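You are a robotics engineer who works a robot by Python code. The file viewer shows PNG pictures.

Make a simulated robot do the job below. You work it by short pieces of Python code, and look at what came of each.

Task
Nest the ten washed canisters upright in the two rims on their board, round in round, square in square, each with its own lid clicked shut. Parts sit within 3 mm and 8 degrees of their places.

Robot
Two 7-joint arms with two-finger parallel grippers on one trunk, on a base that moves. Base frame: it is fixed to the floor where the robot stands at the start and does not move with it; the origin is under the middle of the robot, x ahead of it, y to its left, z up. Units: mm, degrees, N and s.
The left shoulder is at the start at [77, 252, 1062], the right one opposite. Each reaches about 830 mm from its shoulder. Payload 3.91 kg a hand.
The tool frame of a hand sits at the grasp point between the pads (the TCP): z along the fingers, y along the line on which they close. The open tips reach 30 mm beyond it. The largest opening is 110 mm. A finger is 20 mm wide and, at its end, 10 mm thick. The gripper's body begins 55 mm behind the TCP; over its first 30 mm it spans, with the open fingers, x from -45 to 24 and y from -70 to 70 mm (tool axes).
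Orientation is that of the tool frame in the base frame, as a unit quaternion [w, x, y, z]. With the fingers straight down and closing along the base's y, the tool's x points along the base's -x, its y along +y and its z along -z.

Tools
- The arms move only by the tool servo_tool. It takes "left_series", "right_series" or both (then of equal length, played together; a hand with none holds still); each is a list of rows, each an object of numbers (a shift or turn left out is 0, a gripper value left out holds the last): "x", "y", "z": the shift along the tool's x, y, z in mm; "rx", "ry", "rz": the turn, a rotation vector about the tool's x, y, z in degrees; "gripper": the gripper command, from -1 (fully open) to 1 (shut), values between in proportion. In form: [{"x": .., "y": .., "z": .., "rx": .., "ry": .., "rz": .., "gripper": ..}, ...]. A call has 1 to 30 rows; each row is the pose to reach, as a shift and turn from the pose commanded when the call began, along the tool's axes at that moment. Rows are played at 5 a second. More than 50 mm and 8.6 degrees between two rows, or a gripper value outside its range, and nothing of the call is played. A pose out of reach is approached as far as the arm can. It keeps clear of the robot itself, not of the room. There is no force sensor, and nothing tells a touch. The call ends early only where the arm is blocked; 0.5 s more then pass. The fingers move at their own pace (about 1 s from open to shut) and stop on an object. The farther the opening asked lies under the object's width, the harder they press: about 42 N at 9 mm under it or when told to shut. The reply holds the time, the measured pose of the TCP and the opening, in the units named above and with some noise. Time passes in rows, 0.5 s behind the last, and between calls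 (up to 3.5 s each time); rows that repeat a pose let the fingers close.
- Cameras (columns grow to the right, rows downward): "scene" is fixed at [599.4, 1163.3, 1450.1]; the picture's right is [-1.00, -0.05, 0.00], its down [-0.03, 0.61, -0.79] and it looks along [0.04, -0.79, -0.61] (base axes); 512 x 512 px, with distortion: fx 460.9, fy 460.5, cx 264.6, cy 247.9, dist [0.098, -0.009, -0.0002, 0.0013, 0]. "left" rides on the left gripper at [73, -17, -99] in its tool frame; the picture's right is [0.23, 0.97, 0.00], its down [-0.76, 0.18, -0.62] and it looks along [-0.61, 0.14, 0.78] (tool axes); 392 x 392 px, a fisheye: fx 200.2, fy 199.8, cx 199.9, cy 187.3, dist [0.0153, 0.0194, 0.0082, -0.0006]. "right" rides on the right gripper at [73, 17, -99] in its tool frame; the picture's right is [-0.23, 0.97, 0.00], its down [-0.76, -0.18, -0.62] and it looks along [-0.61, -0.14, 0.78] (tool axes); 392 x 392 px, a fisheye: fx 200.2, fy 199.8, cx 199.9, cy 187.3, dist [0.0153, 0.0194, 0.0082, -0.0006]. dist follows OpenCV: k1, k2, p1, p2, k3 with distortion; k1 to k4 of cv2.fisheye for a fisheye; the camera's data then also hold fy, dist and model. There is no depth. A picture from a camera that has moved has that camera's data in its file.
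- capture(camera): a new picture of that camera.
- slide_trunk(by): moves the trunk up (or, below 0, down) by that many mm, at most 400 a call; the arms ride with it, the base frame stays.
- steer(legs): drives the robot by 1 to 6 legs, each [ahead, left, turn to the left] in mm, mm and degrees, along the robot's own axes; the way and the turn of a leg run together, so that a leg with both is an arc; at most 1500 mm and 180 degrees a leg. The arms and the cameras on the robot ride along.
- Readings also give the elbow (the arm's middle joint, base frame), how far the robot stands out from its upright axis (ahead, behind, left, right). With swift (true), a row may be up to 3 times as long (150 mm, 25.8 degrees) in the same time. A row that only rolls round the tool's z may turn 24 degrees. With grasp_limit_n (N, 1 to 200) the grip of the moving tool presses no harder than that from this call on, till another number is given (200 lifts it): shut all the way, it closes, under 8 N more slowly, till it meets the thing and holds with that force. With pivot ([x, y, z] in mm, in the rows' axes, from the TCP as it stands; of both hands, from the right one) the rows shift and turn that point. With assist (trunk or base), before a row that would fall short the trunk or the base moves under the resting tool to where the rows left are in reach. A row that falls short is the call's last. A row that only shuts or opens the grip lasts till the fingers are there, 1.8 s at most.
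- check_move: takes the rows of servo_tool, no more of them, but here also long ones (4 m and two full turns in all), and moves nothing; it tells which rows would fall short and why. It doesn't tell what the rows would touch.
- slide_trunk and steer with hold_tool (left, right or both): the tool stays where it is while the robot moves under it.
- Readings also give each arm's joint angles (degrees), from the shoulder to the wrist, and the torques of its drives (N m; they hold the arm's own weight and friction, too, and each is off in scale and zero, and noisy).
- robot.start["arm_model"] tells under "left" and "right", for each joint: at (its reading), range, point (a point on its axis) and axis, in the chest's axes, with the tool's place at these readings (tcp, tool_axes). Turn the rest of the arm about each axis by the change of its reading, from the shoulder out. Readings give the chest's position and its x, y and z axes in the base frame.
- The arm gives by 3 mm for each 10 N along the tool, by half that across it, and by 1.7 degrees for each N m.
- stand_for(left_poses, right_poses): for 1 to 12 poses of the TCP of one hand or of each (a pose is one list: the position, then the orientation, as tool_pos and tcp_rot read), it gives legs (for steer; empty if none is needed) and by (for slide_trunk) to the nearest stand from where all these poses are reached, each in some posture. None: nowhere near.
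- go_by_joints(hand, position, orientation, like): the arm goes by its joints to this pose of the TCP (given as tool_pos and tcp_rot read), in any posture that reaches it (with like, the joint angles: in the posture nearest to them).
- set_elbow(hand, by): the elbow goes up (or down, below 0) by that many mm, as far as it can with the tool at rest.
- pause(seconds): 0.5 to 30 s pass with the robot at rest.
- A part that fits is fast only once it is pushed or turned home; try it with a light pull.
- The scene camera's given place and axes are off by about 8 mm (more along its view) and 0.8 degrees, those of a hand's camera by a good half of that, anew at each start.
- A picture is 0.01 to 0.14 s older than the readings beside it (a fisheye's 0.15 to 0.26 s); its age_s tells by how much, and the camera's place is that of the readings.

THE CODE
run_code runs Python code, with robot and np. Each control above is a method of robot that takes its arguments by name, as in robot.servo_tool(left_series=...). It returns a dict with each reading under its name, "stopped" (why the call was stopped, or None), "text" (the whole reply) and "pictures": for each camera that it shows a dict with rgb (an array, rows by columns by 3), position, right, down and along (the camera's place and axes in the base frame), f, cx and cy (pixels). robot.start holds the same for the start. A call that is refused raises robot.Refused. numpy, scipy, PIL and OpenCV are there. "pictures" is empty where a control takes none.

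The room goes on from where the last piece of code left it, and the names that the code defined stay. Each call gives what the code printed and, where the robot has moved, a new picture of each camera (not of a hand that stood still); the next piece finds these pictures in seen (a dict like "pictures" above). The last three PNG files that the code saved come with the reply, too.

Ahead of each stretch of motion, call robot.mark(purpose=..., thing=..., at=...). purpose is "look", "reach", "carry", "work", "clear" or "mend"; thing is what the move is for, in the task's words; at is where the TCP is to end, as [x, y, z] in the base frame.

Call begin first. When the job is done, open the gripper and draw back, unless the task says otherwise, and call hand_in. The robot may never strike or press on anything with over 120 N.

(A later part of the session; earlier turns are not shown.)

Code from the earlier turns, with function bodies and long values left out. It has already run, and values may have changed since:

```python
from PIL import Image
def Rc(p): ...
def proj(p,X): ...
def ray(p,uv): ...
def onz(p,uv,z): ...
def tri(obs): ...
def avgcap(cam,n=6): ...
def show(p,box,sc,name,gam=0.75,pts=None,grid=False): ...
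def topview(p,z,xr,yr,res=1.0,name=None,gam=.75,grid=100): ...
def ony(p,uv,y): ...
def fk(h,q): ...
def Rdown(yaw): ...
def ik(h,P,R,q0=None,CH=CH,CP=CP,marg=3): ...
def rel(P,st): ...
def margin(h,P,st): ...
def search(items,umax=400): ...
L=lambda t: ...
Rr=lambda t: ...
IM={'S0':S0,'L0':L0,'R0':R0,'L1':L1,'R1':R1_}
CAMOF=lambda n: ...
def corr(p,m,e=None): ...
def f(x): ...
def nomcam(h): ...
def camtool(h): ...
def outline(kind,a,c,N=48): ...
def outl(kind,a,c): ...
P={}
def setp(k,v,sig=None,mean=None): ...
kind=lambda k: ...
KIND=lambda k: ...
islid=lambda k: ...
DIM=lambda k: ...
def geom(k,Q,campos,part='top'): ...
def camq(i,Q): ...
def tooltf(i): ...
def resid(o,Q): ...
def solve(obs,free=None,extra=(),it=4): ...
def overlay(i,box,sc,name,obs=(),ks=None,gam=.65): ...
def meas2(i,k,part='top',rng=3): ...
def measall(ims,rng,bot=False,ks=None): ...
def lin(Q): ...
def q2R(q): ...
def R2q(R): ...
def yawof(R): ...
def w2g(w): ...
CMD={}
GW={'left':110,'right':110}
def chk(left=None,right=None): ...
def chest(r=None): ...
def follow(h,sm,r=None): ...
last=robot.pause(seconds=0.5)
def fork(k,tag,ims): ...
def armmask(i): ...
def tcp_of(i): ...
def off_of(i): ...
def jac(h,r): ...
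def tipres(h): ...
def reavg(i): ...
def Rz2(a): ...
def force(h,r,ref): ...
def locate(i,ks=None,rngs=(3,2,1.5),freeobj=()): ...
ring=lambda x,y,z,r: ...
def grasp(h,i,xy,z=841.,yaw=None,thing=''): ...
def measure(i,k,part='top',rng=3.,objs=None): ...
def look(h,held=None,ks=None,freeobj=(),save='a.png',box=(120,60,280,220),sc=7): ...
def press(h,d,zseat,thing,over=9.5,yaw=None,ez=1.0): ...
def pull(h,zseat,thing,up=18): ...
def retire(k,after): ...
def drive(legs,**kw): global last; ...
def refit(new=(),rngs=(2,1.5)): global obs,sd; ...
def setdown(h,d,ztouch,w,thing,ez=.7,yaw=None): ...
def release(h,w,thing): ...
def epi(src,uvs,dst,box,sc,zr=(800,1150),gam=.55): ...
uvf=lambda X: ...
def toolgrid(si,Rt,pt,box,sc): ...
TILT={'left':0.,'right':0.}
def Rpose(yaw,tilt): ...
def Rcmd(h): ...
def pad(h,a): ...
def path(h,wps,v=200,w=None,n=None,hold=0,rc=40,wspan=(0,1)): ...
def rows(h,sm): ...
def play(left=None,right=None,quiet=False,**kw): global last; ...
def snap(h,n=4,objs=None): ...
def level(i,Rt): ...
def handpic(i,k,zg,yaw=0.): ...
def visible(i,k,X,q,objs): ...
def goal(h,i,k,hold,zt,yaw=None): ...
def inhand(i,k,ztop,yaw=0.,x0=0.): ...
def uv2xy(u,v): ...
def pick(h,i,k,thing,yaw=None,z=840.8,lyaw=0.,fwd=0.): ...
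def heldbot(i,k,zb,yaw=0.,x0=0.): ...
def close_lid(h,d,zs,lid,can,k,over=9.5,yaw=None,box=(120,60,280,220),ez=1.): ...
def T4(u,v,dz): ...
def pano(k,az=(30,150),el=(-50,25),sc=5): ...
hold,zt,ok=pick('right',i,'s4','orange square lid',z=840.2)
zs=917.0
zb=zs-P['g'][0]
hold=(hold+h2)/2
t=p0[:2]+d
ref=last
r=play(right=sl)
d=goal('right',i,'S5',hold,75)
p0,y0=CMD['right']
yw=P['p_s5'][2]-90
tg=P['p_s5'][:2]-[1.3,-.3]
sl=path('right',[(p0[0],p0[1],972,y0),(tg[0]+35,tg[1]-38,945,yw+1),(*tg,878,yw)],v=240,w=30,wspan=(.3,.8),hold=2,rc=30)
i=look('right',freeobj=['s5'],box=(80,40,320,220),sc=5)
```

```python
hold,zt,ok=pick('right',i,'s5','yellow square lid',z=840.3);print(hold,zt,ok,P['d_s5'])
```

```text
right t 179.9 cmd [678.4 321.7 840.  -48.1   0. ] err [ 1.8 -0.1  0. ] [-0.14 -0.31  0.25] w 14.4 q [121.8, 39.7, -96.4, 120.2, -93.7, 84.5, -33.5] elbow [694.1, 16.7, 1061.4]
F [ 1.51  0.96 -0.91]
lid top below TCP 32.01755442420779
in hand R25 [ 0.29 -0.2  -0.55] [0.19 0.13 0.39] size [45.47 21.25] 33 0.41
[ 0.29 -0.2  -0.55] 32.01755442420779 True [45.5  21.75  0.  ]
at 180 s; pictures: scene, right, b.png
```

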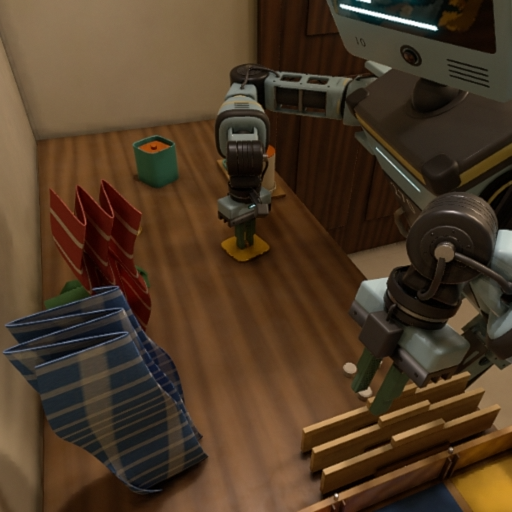

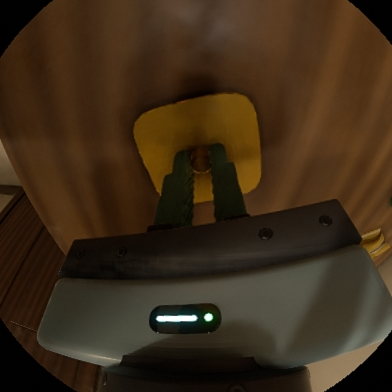

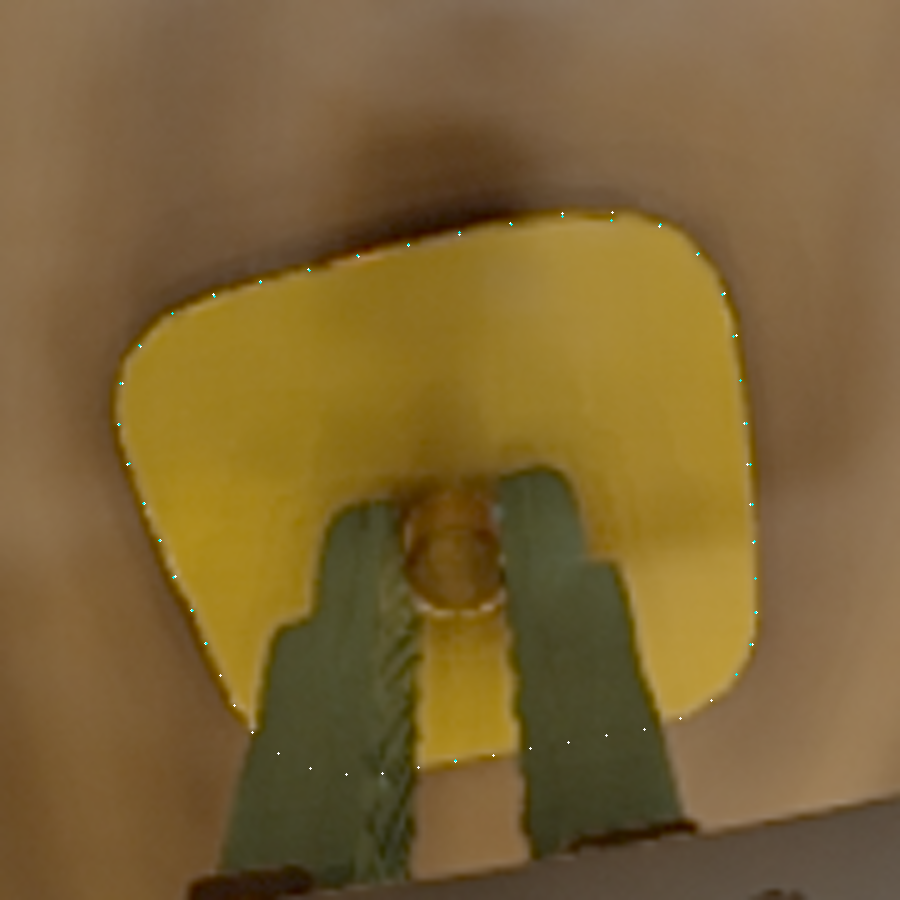

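```python
zs=P['g'][0]+P['d_S5'][2]+2.4+zt;yw=P['p_S5'][2]-90-hold[2];print(zs,yw,P['d_S5'])
p0=CMD['right'][0];tg=P['p_S5'][:2]-Rz2(yw)@hold[:2]-[2.0,0.]
sl=path('right',[(p0[0]+25,p0[1]-25,930,-47),(*(tg+[-25,28]),975,yw-.5),(*tg,zs+13.5+1.5,yw)],v=230,hold=2);chk(right=sl);print(np.round([a for a,_ in sl]))
robot.mark(purpose='carry',thing='yellow square lid',at=[float(tg[0]),float(tg[1]),float(zs+13.5)])
play(right=sl)
i=look('right',(43,zt,zt+3,hold[:2]),box=(100,30,300,220),sc=5);d=goal('right',i,'S5',hold,zt)
h2,img=inhand(i,'s5',zt,hold[2],hold[0])
def rimview(i,k,box,sc=9,name='b.png'):
    q=camq(i,P);x=P['p_'+k];dd=P['d_'+k];pts=[]
    for da,col in((1.15,(255,0,255)),(-1.15,(255,255,0))):
        p,n=outl(KIND(k),dd[0]+da,dd[1]+da);p=p@Rz2(x[2]).T+x[:2];p=np.vstack([p,(p+np.roll(p,1,0))/2]);pts.append((proj(q,np.c_[p,np.full(len(p),P['g'][0]+dd[2]+x[3])]),col))
    show(IM[i],box,sc,name,.5,pts)
rimview(i,'S5',(125,60,275,140))
```

```text
936.832757635014 -36.39430669765035 [ 43.96  20.6  103.11]
15 every row is in reach
[[682. 318. 854. -48.   0.]
 [691. 309. 886. -48.   0.]
 [708. 291. 922. -47.   0.]
 [736. 261. 936. -46.   0.]
 [765. 228. 942. -44.   0.]
 [795. 195. 948. -43.   0.]
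 [824. 163. 954. -42.   0.]
 [853. 130. 960. -40.   0.]
 [883.  97. 966. -39.   0.]
 [912.  64. 971. -38.   0.]
 [937.  37. 965. -37.   0.]
 [950.  22. 956. -36.   0.]
 [954.  18. 952. -36.   0.]
 [954.  18. 952. -36.   0.]
 [954.  18. 952. -36.   0.]]
right t 183.3 cmd [954.   17.8 951.8 -36.4   0. ] err [ 0.6 -1.2 -2. ] [-0.07  0.14  0.39] w 14.4 q [130.1, 53.8, -89.9, 56.2, -89.8, 98.3, -123.5] elbow [661.8, -58.2, 1095.6]
R26 e [ 0.65  0.03  0.66 -0.04  0.07 -0.11] [('S5', 'top', 8, 0.79), ('S5', 'bot', 11, 0.09), ('rimS', 'top', 29, 0.38)]
tcp [955.94  17.01 950.61] off (array([ 1.91, -0.76, -1.22]), array([-0.12,  0.17,  0.16])) needed shift [0.18 0.82]
in hand R26 [ 0.13 -0.12  0.06] [0.21 0.17 0.44] size [45.49 21.55] 26 0.29
at 183 s; pictures: scene, right, a.png, b.png
```

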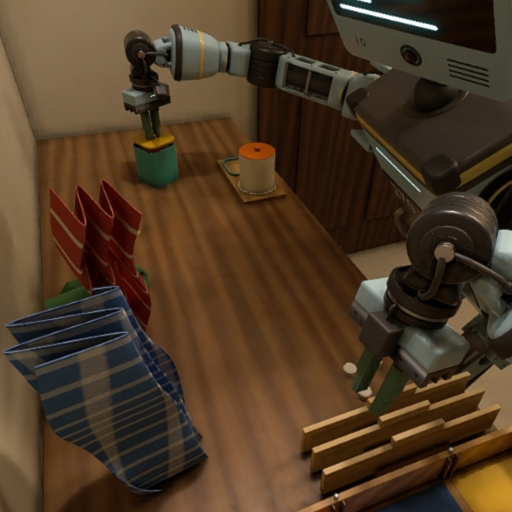

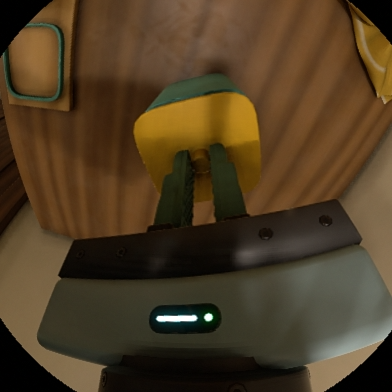

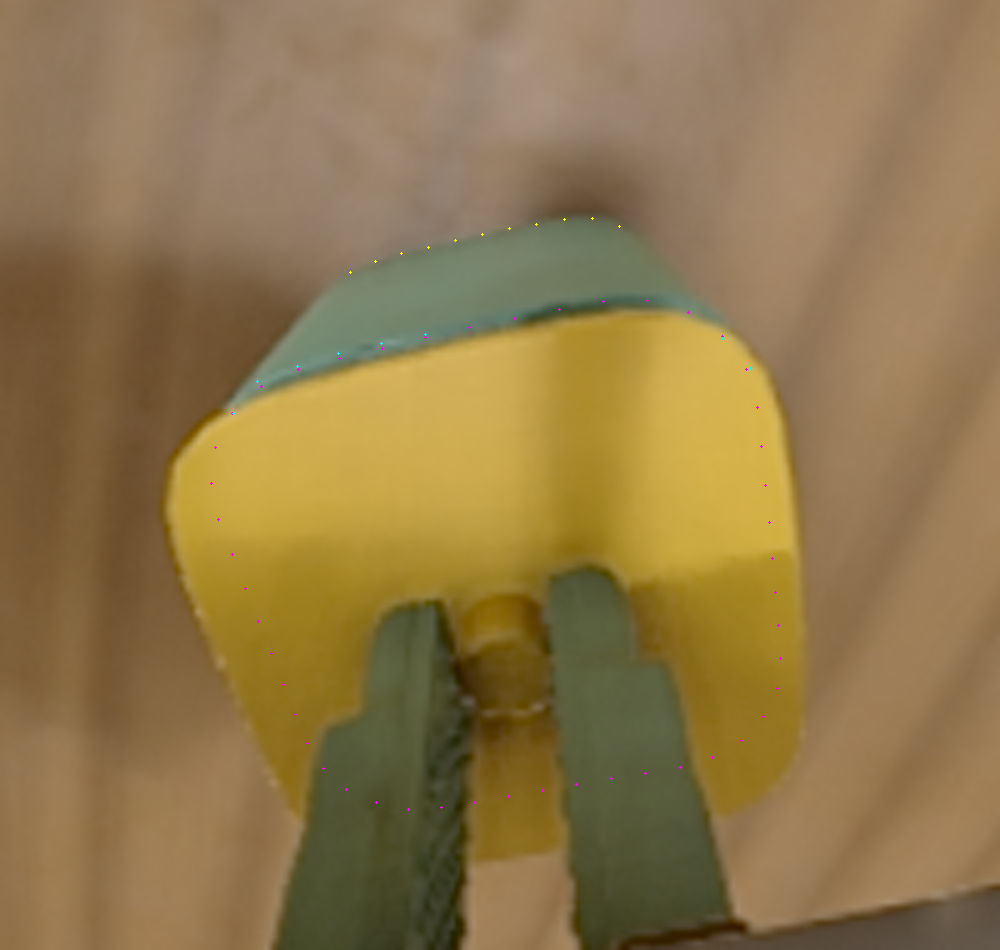

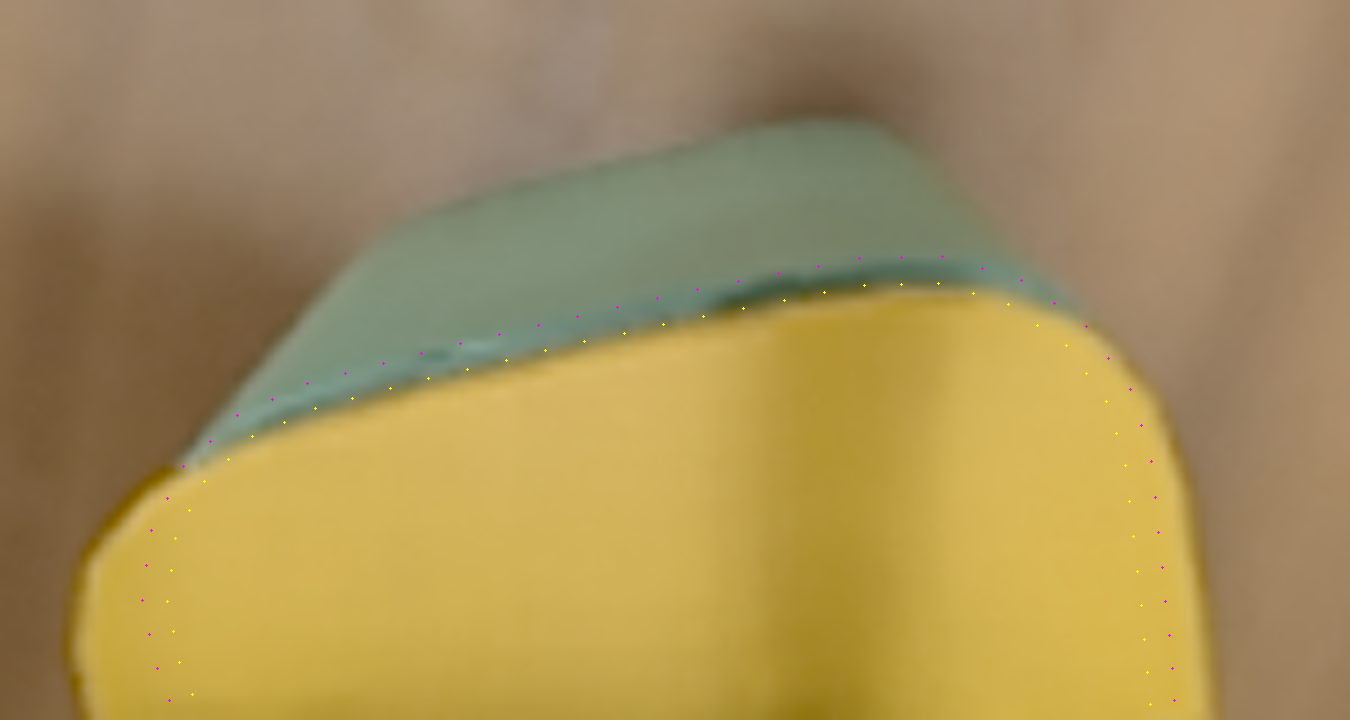

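```python
hold=(hold+h2)/2;d=goal('right',i,'S5',hold,zt);yw=P['p_S5'][2]-90-hold[2]-.15
after=close_lid('right',d,zs,'yellow square lid','largest square canister','S5',over=9.5,yaw=yw,ez=-2.5,box=(110,50,290,220))
```

```text
tcp [955.94  17.01 950.61] off (array([ 1.91, -0.76, -1.22]), array([-0.12,  0.17,  0.16])) needed shift [0.23 0.74]
right t 184.8 cmd [954.3  18.5 927.3 -36.9   0. ] err [1.3 0.4 9.7] [-0.22 -0.29  0.13] w 14.4 q [128.4, 54.1, -89.7, 56.8, -90.0, 96.5, -122.7] elbow [658.8, -61.7, 1090.0]
F [ 0.69 -2.63 19.58] z 937.0 expected 936.832757635014
right t 186.1 cmd [954.3  18.5 954.8 -36.9   0. ] err [ 2.1 -1.3  0.3] [-0.11  0.04  0.38] w 14.4 q [130.2, 53.4, -89.2, 55.8, -90.2, 98.9, -123.0] elbow [661.1, -58.1, 1100.4]
F [ 2.11  2.94 -2.86]
at 186 s; pictures: scene, right, a.png, b.png
```

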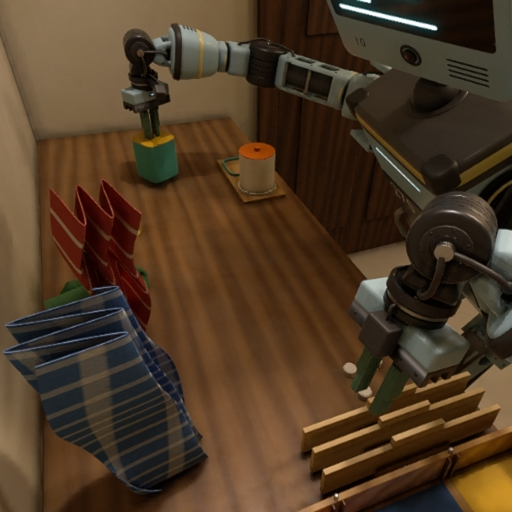

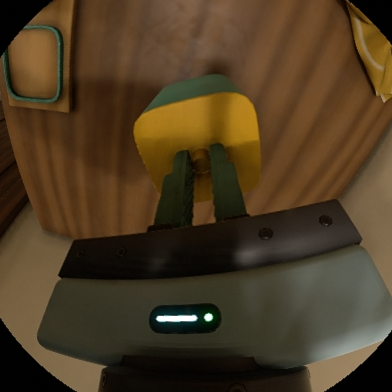

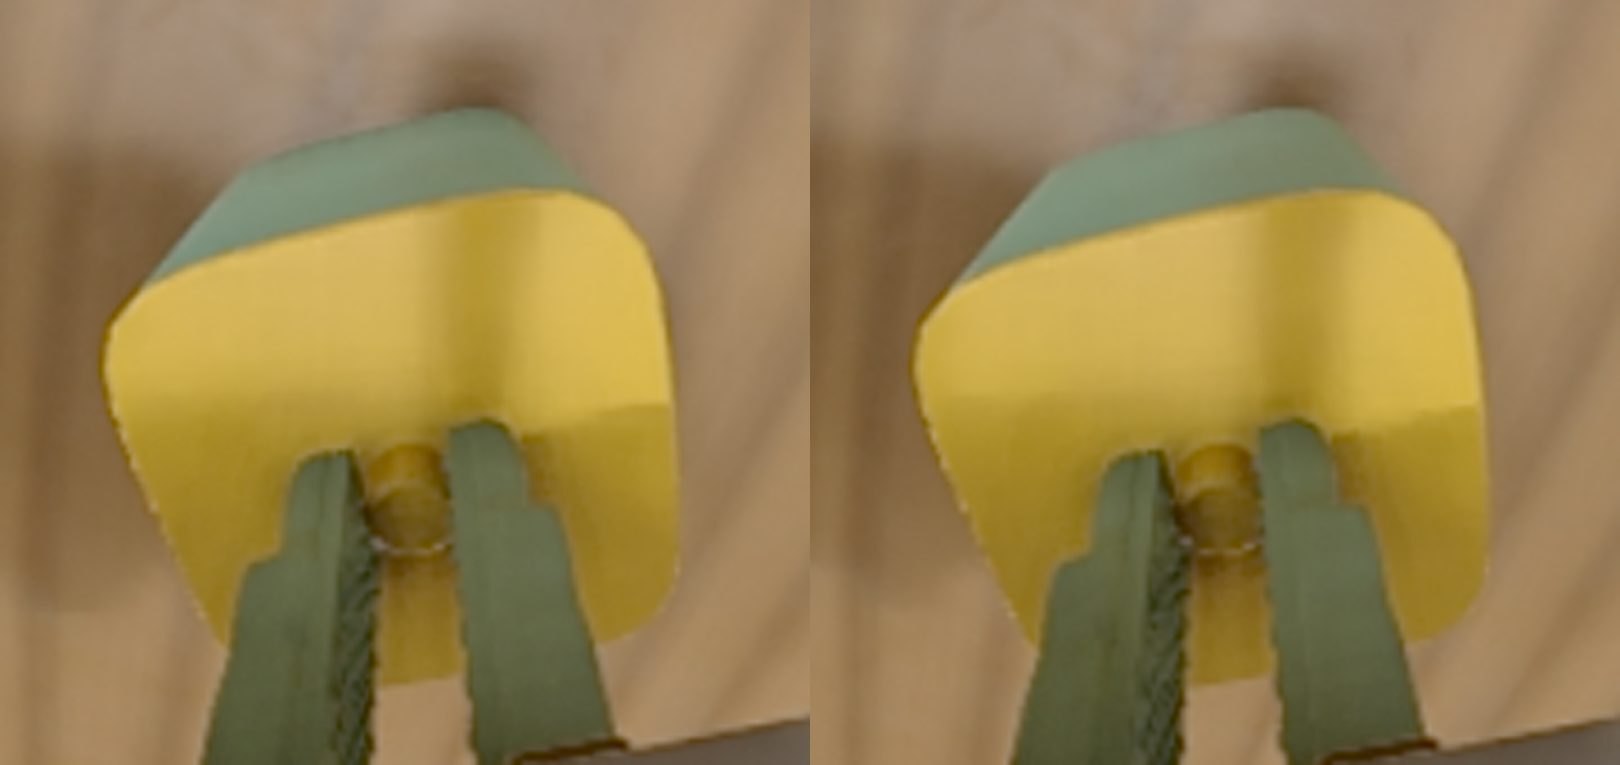

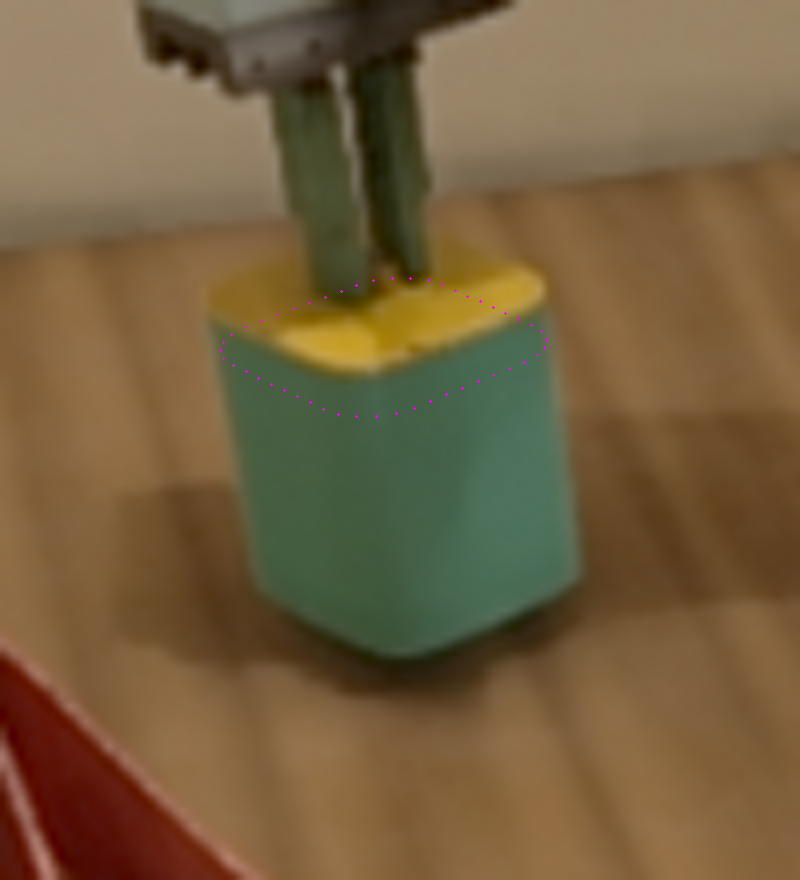

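```python
retire('S5',after);zs=937.0
refit(['R21','R22',after[1]]);print(P['p_rimS'],P['d_rimS'],P['d_S5'],P['p_R5fin'],P['d_R5']);zb=zs-P['g'][0]
h2,img=inhand(after[1],'s5',zt,hold[2],hold[0]);hb=heldbot(after[1],'S5',zb,hold[2],hold[0]);print(hold,h2,hb)
hold=(hold+h2)/2
yw=P['p_rimS'][2]-90-hold[2];p0=CMD['right'][0];tg=P['p_rimS'][:2]-Rz2(yw)@hold[:2]-[1.0,-0.2]
zh=818+11+zb+1
mid=np.array(uv2xy(745,-366))
sl=path('right',[(p0[0]-30,p0[1]-12,980,-43),(*mid,982,yw+3),(*tg,zh,yw)],v=170,hold=2,rc=50);chk(right=sl);print(np.round([a for a,_ in sl]))
```

```text
refit 37 0.26 [ 1.15  3.91  0.5  -0.34 -0.42  0.15] [-1.05  0.13 -2.79  0.17  0.08 -0.15] [799.52 807.39   0.76   2.3 ]
[725.5  -53.52  24.99   0.  ] [48.88 23.05 19.08] [ 44.03  21.01 103.17] [674.19  56.88   0.    12.  ] [ 45.41  14.   103.33]
in hand R28 [ 0.07 -0.07 -0.05] [0.2  0.15 0.42] size [45.48 21.39] 27 0.27
held bottom [-0.68  0.14  0.09] [0.45 1.73 1.77] 11
[ 0.21 -0.16 -0.24] [ 0.07 -0.07 -0.05] [-0.68  0.14  0.09]
12 every row is in reach
[[946.  15. 961. -38.   0.]
 [926.   8. 974. -43.   0.]
 [895.  -2. 981. -49.   0.]
 [864. -11. 981. -55.   0.]
 [833. -20. 980. -59.   0.]
 [802. -30. 978. -62.   0.]
 [771. -39. 974. -64.   0.]
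 [745. -47. 970. -64.   0.]
 [730. -52. 968. -65.   0.]
 [725. -53. 967. -65.   0.]
 [725. -53. 967. -65.   0.]
 [725. -53. 967. -65.   0.]]
at 186 s; pictures: scene
```

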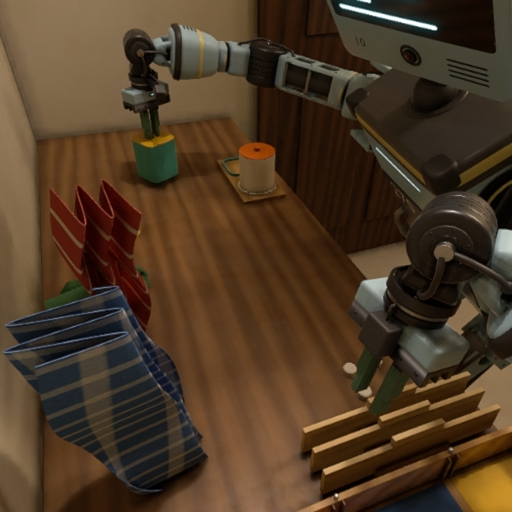

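```python
robot.mark(purpose='carry',thing='square canisters',at=[float(tg[0]),float(tg[1]),float(zs+11.5)])
ref=last;r=play(right=sl);print(force('right',r,ref))
i=look('right',(47,zt,zb,hold[:2]),box=(100,10,300,200),sc=5);d=goal('right',i,'rimS',hold,zb)
h2,img=inhand(i,'s5',zt,hold[2],hold[0]);hb=heldbot(i,'S5',zb,hold[2],hold[0])
rimview(i,'rimS',(135,40,265,120),10)
```

```text
right t 188.6 cmd [724.5 -53.1 967.5 -64.9   0. ] err [ 0.3 -2.8 -1.6] [0.12 0.19 0.34] w 14.4 q [135.7, 95.9, -85.4, 114.2, -83.6, 107.0, -78.3] elbow [475.2, -207.7, 1066.5]
[-7.23 -1.98 18.94]
R29 e [ 0.67 -0.15 -0.1   0.01 -0.03 -0.01] [('rimS', 'top', 15, 0.27)]
tcp [725.62 -54.74 966.16] off (array([ 1.08, -1.6 , -1.31]), array([0.07, 0.14, 0.29])) needed shift [0.26 1.22]
in hand R29 [ 0.23 -0.1  -0.19] [0.21 0.16 0.48] size [45.51 21.6 ] 27 0.35
held bottom [-2.86  0.88  5.7 ] [0.49 1.83 1.79] 11
at 189 s; pictures: scene, right, a.png, b.png
```

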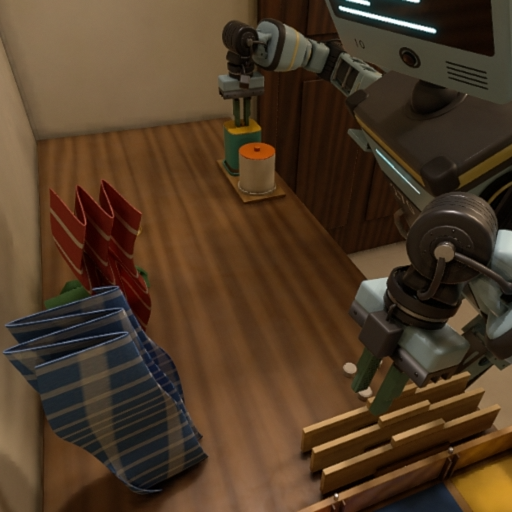

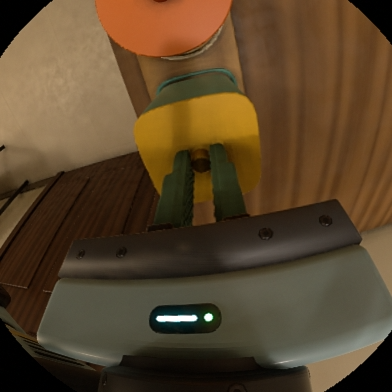

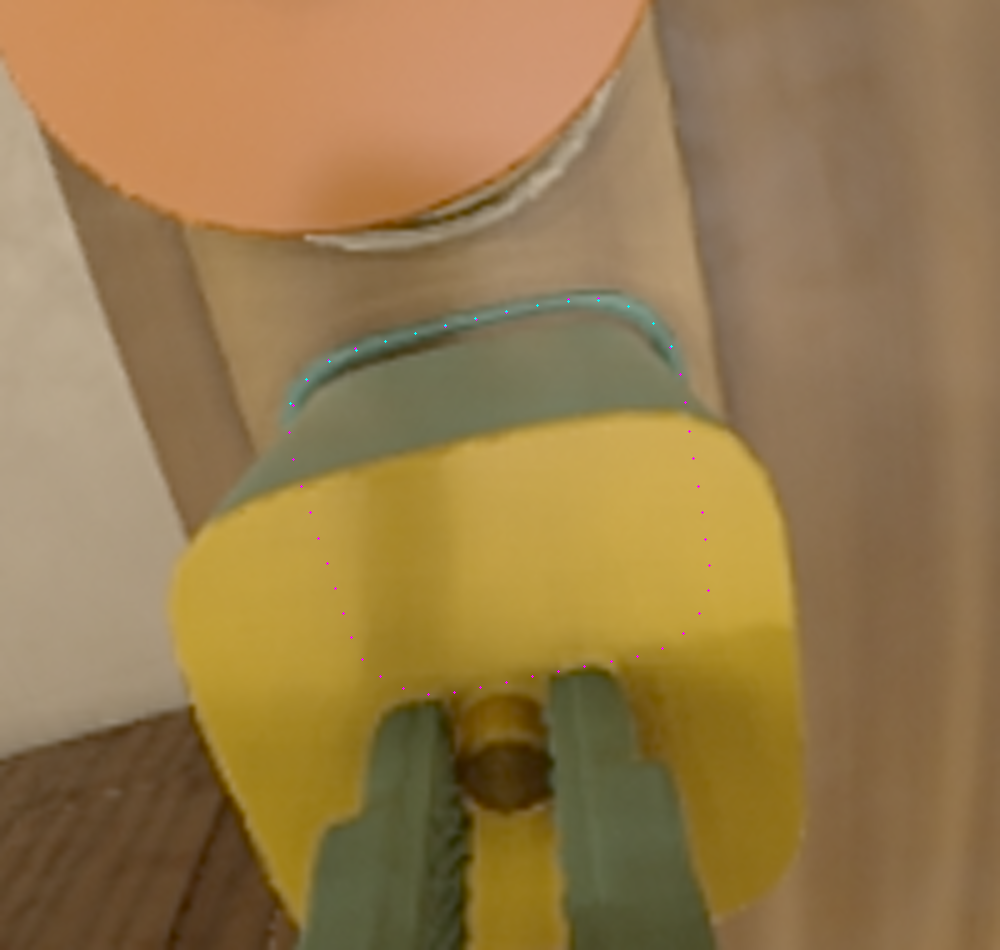

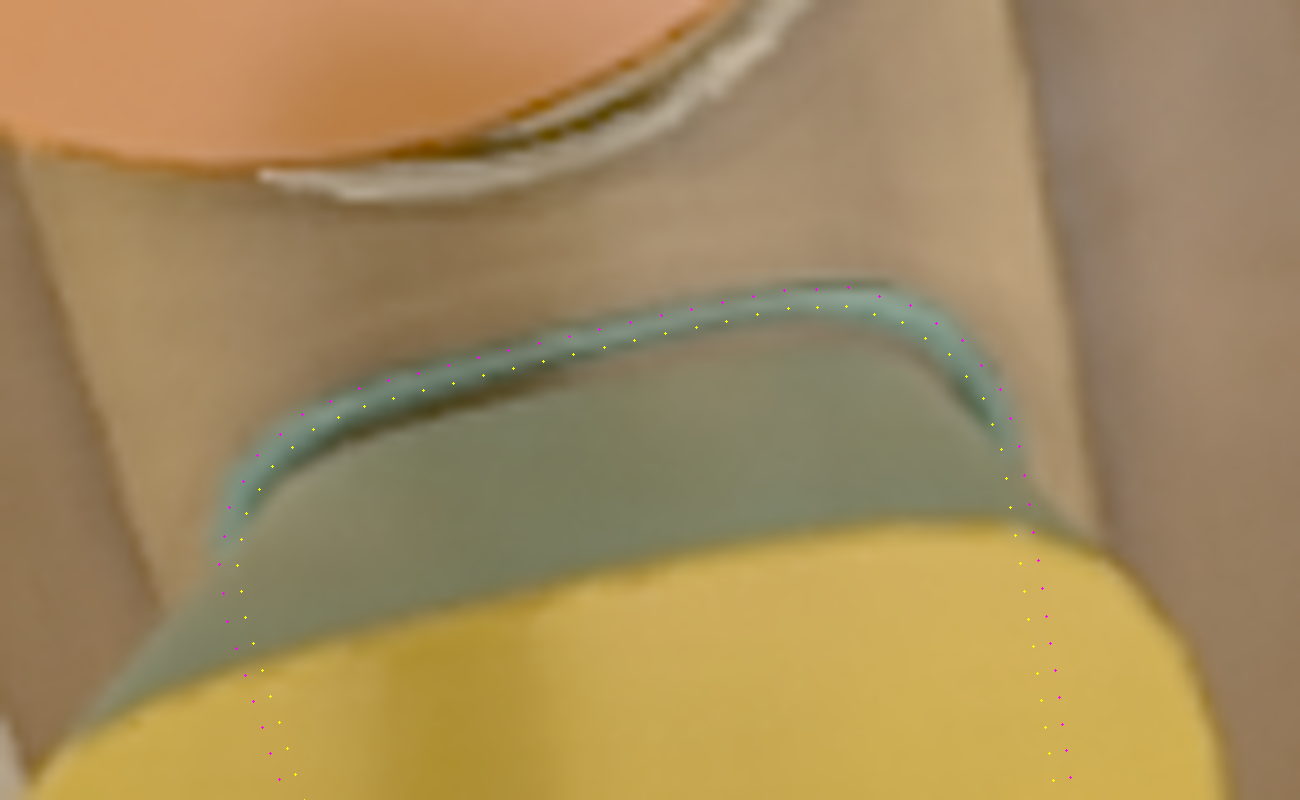

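```python
p0,y0=CMD['right'];t=p0[:2]+[.45,.9];ref=last
robot.mark(purpose='carry',thing='square canisters',at=[float(t[0]),float(t[1]),float(zs+11.5)])
r=play(right=[(np.r_[t,z,-65.1],None) for z in(964,958,953,949.8,948.2,948.2)]);print(force('right',r,ref),r['right_tool_pos'],zs+11.5)
i=look('right',(47,zt,zb,hold[:2]),box=(100,10,300,200),sc=5);d=goal('right',i,'rimS',hold,zt)
rimview(i,'rimS',(135,40,265,120),10)
```

```text
right t 190.0 cmd [725.  -52.2 948.2 -65.1   0. ] err [ 0.  -0.4  1. ] [-0.1   0.06  0.01] w 14.4 q [133.7, 96.5, -86.7, 115.1, -85.0, 103.8, -77.9] elbow [470.3, -209.3, 1061.4]
[1.04 0.63 5.83] [725.0, -52.6, 949.2] 948.5
R30 e [ 1.   -0.53  0.    0.03 -0.04 -0.01] [('rimS', 'top', 13, 0.32)]
tcp [726.72 -52.99 948.9 ] off (array([ 1.73, -0.74,  0.7 ]), array([-0.12, -0.01,  0.04])) needed shift [-1.19 -0.29]
at 190 s; pictures: scene, right, a.png, b.png
```

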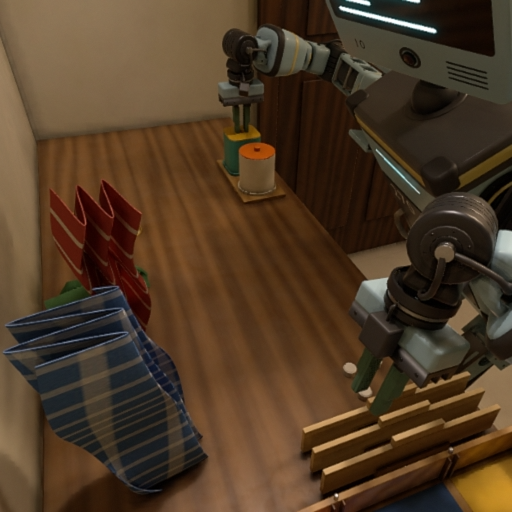

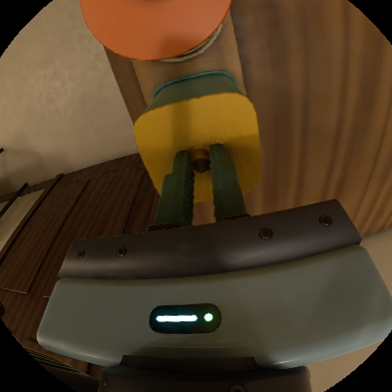

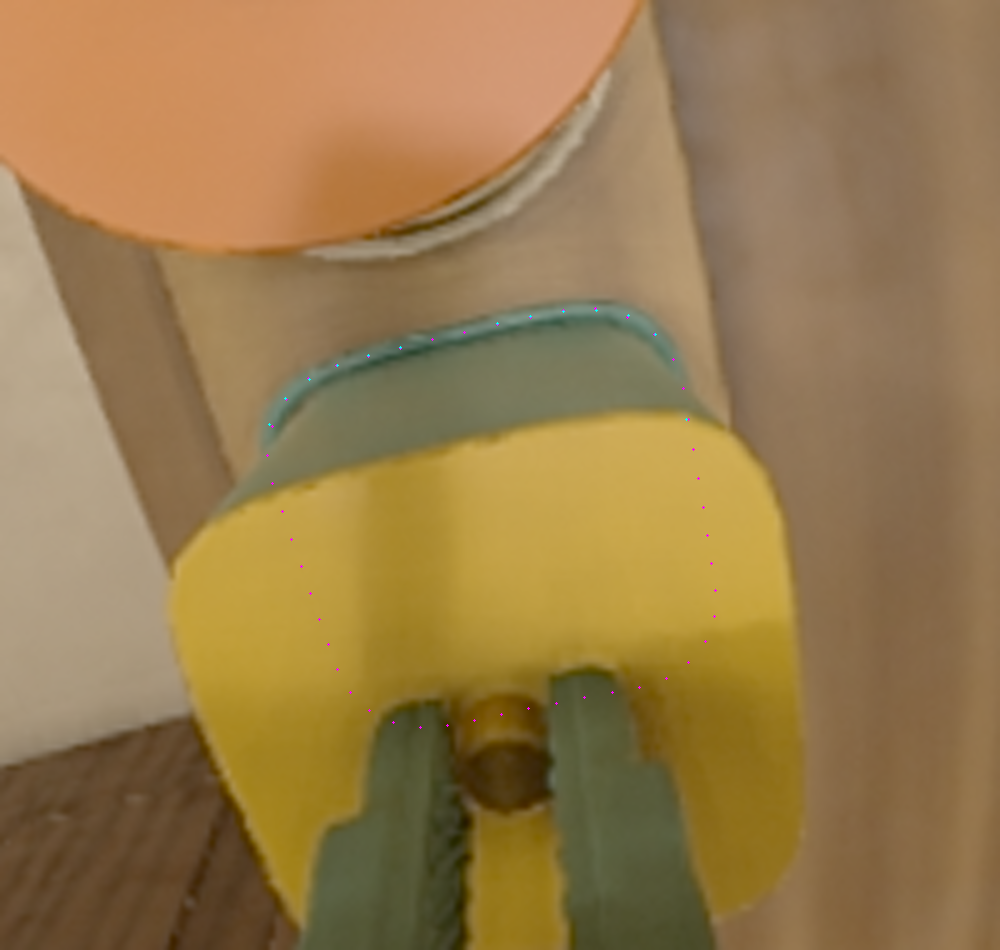

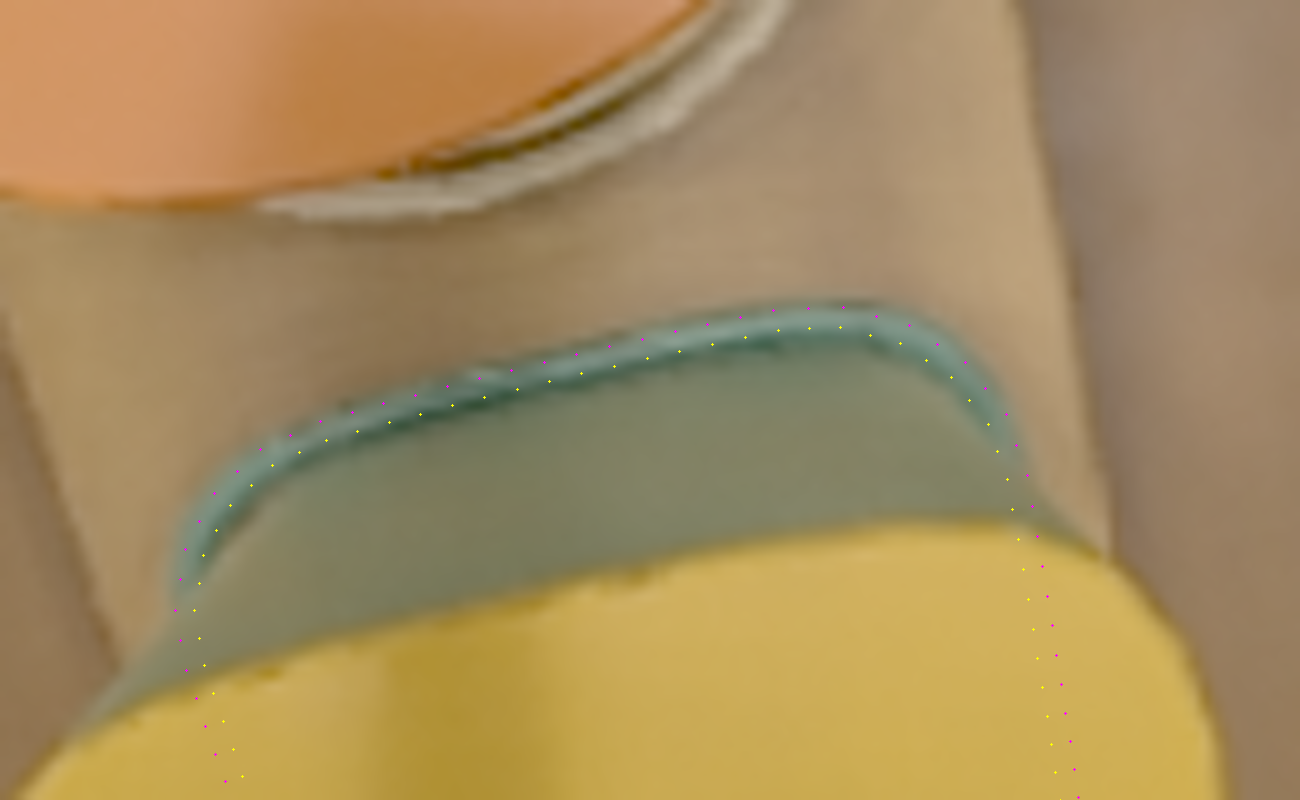

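```python
p0,y0=CMD['right'];t=p0[:2]+[-.9,-.25];ref=last
robot.mark(purpose='carry',thing='square canisters',at=[float(t[0]),float(t[1]),949.])
r=play(right=[(np.r_[t,949.6,-65.1],None)]*2);print(force('right',r,ref),r['right_tool_pos'])
i=look('right',(47,zt,zb,hold[:2]),box=(100,10,300,200),sc=5,save=None);d=goal('right',i,'rimS',hold,zt)
rimview(i,'rimS',(135,40,265,120),10)
```

```text
right t 190.5 cmd [724.1 -52.5 949.6 -65.1   0. ] err [ 1.  -0.1 -0.3] [-0.1   0.06  0.01] w 14.4 q [133.7, 96.5, -86.7, 115.0, -84.9, 103.9, -77.9] elbow [470.3, -209.3, 1061.4]
[ 1.53  0.8  -2.18] [725.1, -52.6, 949.3]
R31 e [ 0.94 -0.53  0.01  0.03 -0.03 -0.01] [('rimS', 'top', 13, 0.31)]
tcp [726.76 -53.01 948.98] off (array([ 2.67, -0.52, -0.62]), array([-0.11,  0.01,  0.02])) needed shift [-1.21 -0.28]
at 191 s; pictures: scene, b.png
```

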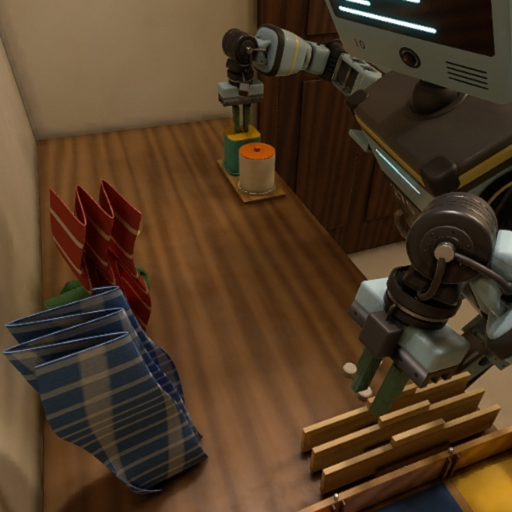

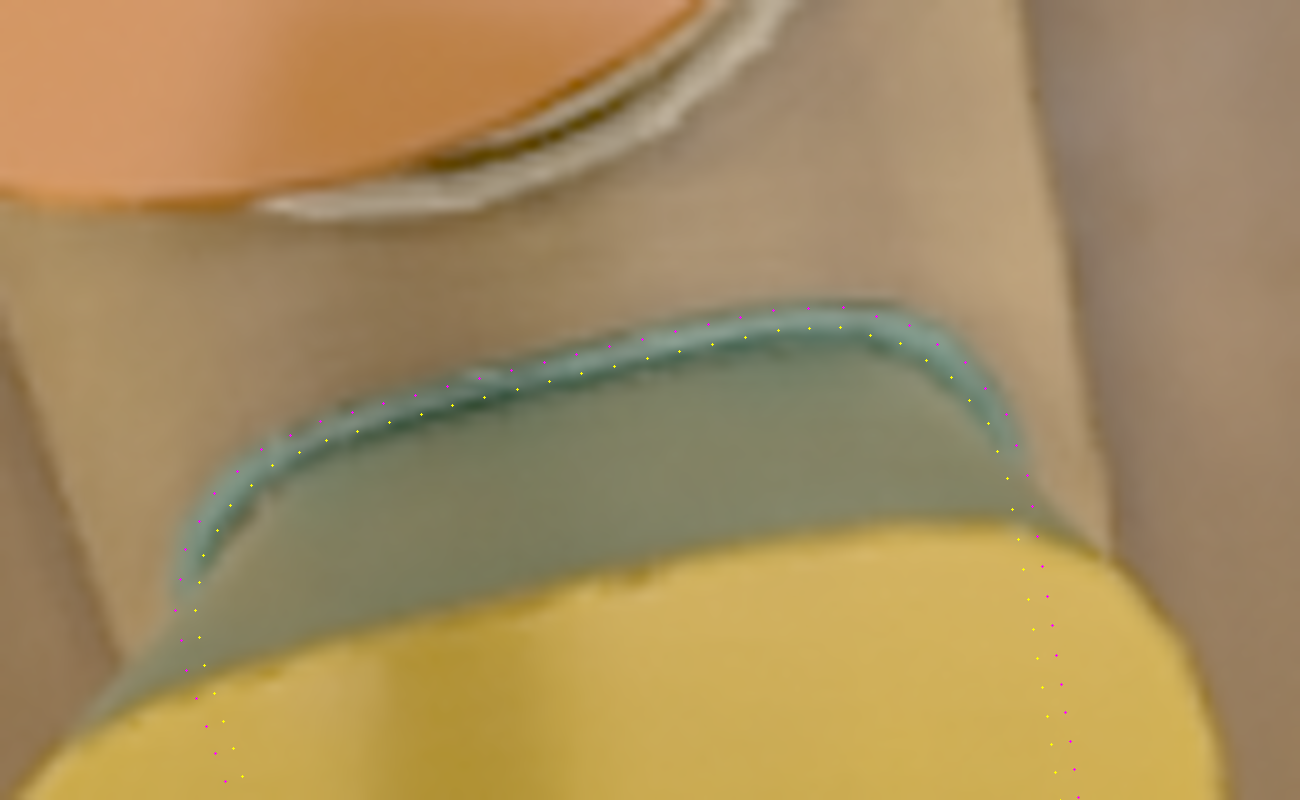

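```python
print(P['p_r5fin'],P['p_R5fin'],P['p_rimR'])
setp('p_s5fin',[726.5,-53.3,25,P['p_r5fin'][3]],[5,.3,.3,.3]);setp('p_S5fin',[726.5,-53.3,25,12],[5,.3,.3,.3])
ks=snap('scene',16,objs=['s5fin','r5fin','R5fin','rimS'])
o,s_=locate(ks,ks=['s5fin','r5fin'],freeobj=['s5fin'],rngs=(2,1.5));print(P['p_s5fin'],s_['p_s5fin'],[(a['k'],len(a['idx'])) for a in o])
overlay(ks,(205,110,295,210),10,'a.png',o,gam=.55)
# hand picture: silhouette of the canister's wall against the rim
q=camq(i,P);pts=[]
Rt,pt=tcp_of(i);c=pt+Rt@[-hold[0],hold[1],zt]
for cc,col in((c[:2],(255,0,0)),(P['p_rimS'][:2],(255,255,255))):
    p,n=outl(KIND('S5'),P['d_S5'][0]+1.15,P['d_S5'][1]+1.15);p=p@Rz2(25).T+cc;p=np.vstack([p,(p+np.roll(p,1,0))/2]);pts.append((proj(q,np.c_[p,np.full(len(p),811.5)]),col))
j=snap('right',16);show(IM[j],(135,55,265,120),10,'b.png',.6,pts)
```

```text
[674.19  56.88   0.   109.5 ] [674.19  56.88   0.    12.  ] [674.04  56.93  -0.    -0.  ]
[726.18 -53.25  24.99 109.39] [0.55 0.29 0.3  0.24] [('s5fin', 33), ('r5fin', 45)]
at 191 s; pictures: a.png, b.png
```

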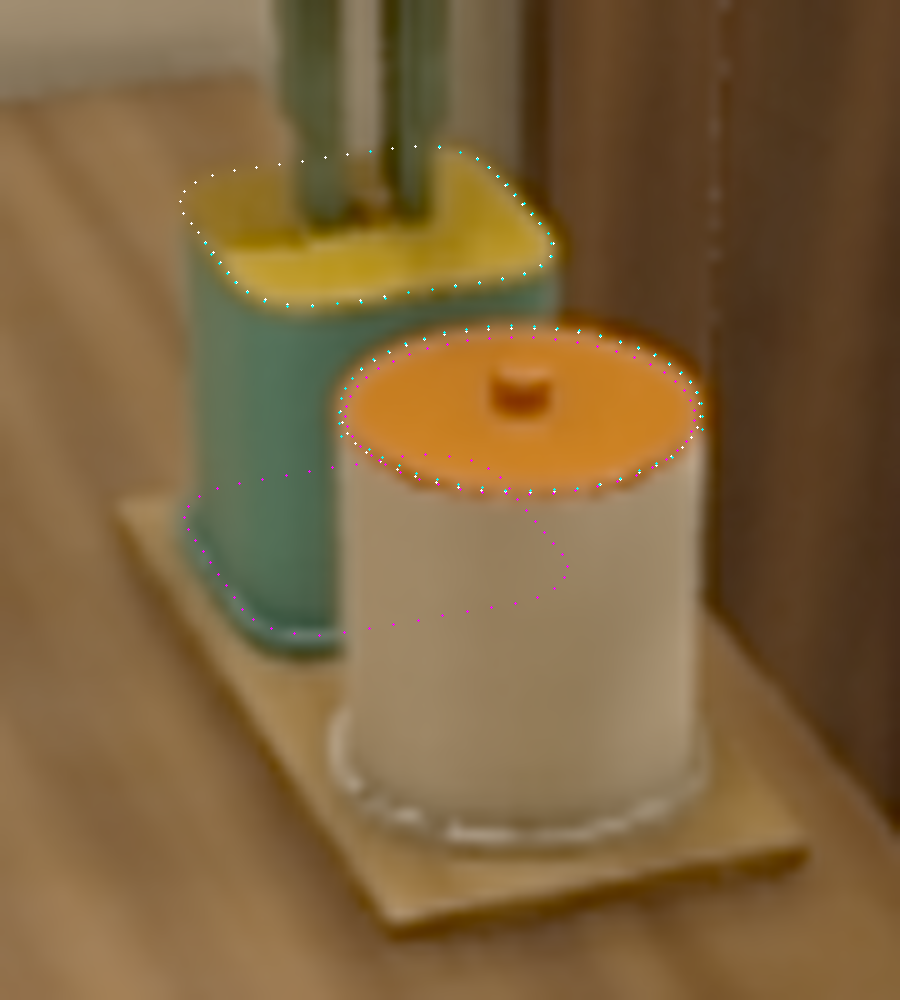

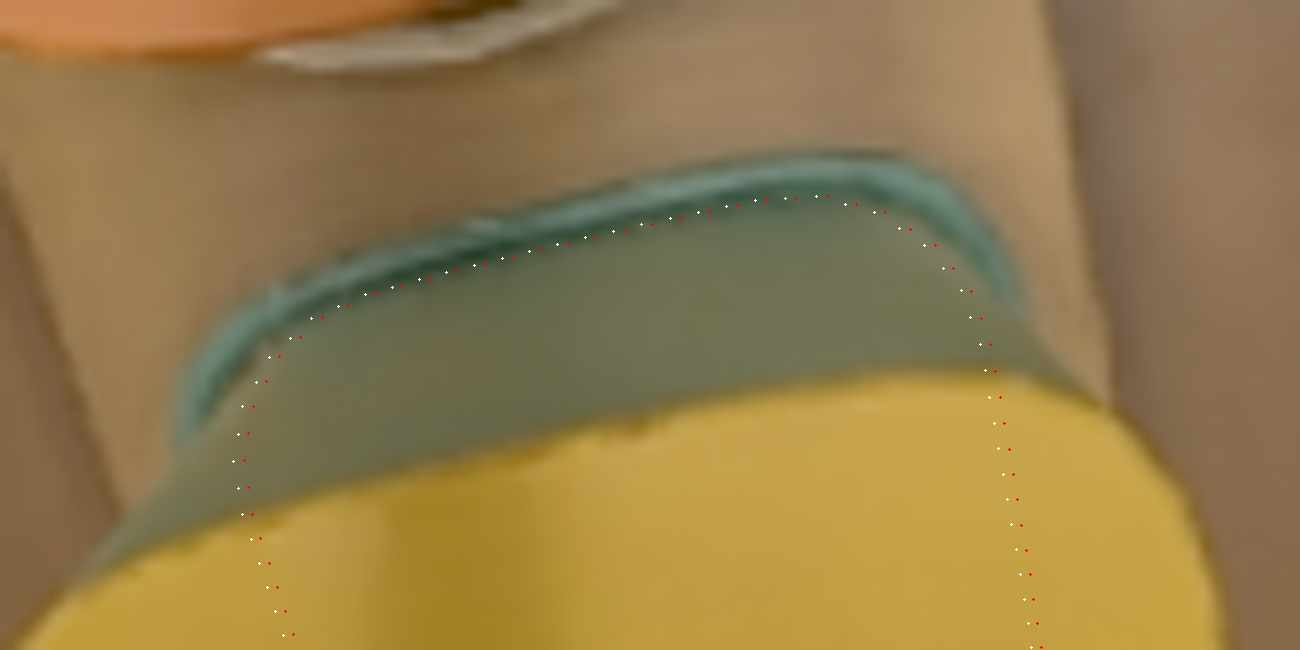

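```python
p0,y0=CMD['right']
sl=path('right',[(p0[0],p0[1],1000,y0),(705,-95,1060,y0)],v=200,hold=1);chk(right=sl)
robot.mark(purpose='clear',thing='square canisters',at=[705.,-95.,1060.])
play(right=[(np.r_[p0[0]+.6,p0[1],949.4,y0],30)])
sl=path('right',[(p0[0],p0[1],1000,y0),(705,-95,1060,y0)],v=200,w=110,wspan=(.1,1),hold=1)
pl=np.r_[CMD['left'][0],CMD['left'][1],TILT['left']]
play(right=sl,left=[(pl,w) for w in np.linspace(GW['left'],110,len(sl))])
i=snap('right',8);ks=snap('scene',8)
show(IM[i],(60,0,340,240),4,'a.png',.6)
a=np.hstack([show(IM['S0'],(0,100,512,512),1.5,None,.7),show(IM[ks],(0,100,512,512),1.5,None,.7)]);Image.fromarray(a).save('b.png')
```

```text
6 every row is in reach
right t 191.1 cmd [724.7 -52.5 949.4 -65.1   0. ] err [ 0.4 -0.2 -0.1] [-0.1   0.06  0.01] w 30.6 q [133.7, 96.5, -86.7, 115.1, -84.9, 103.8, -77.9] elbow [470.3, -209.3, 1061.4]
left t 193.4 cmd [ 481.3  831.5 1019.6   32.9   15. ] err [-3.2 -0.5 -2. ] [ 0.05 -0.08 -0.18] w 109.8 q [132.0, 83.9, -72.2, 128.2, 95.1, -103.2, 58.7] elbow [174.3, 919.5, 1084.4]
right t 193.4 cmd [ 705.   -95.  1060.   -65.1    0. ] err [ 2.1 -1.5  0.8] [0.   0.   0.01] w 109.6 q [87.0, 100.4, -27.1, 106.1, -75.3, 114.9, -84.7] elbow [456.5, -211.2, 1110.8]
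at 193 s; pictures: scene, right, left, a.png, b.png
```

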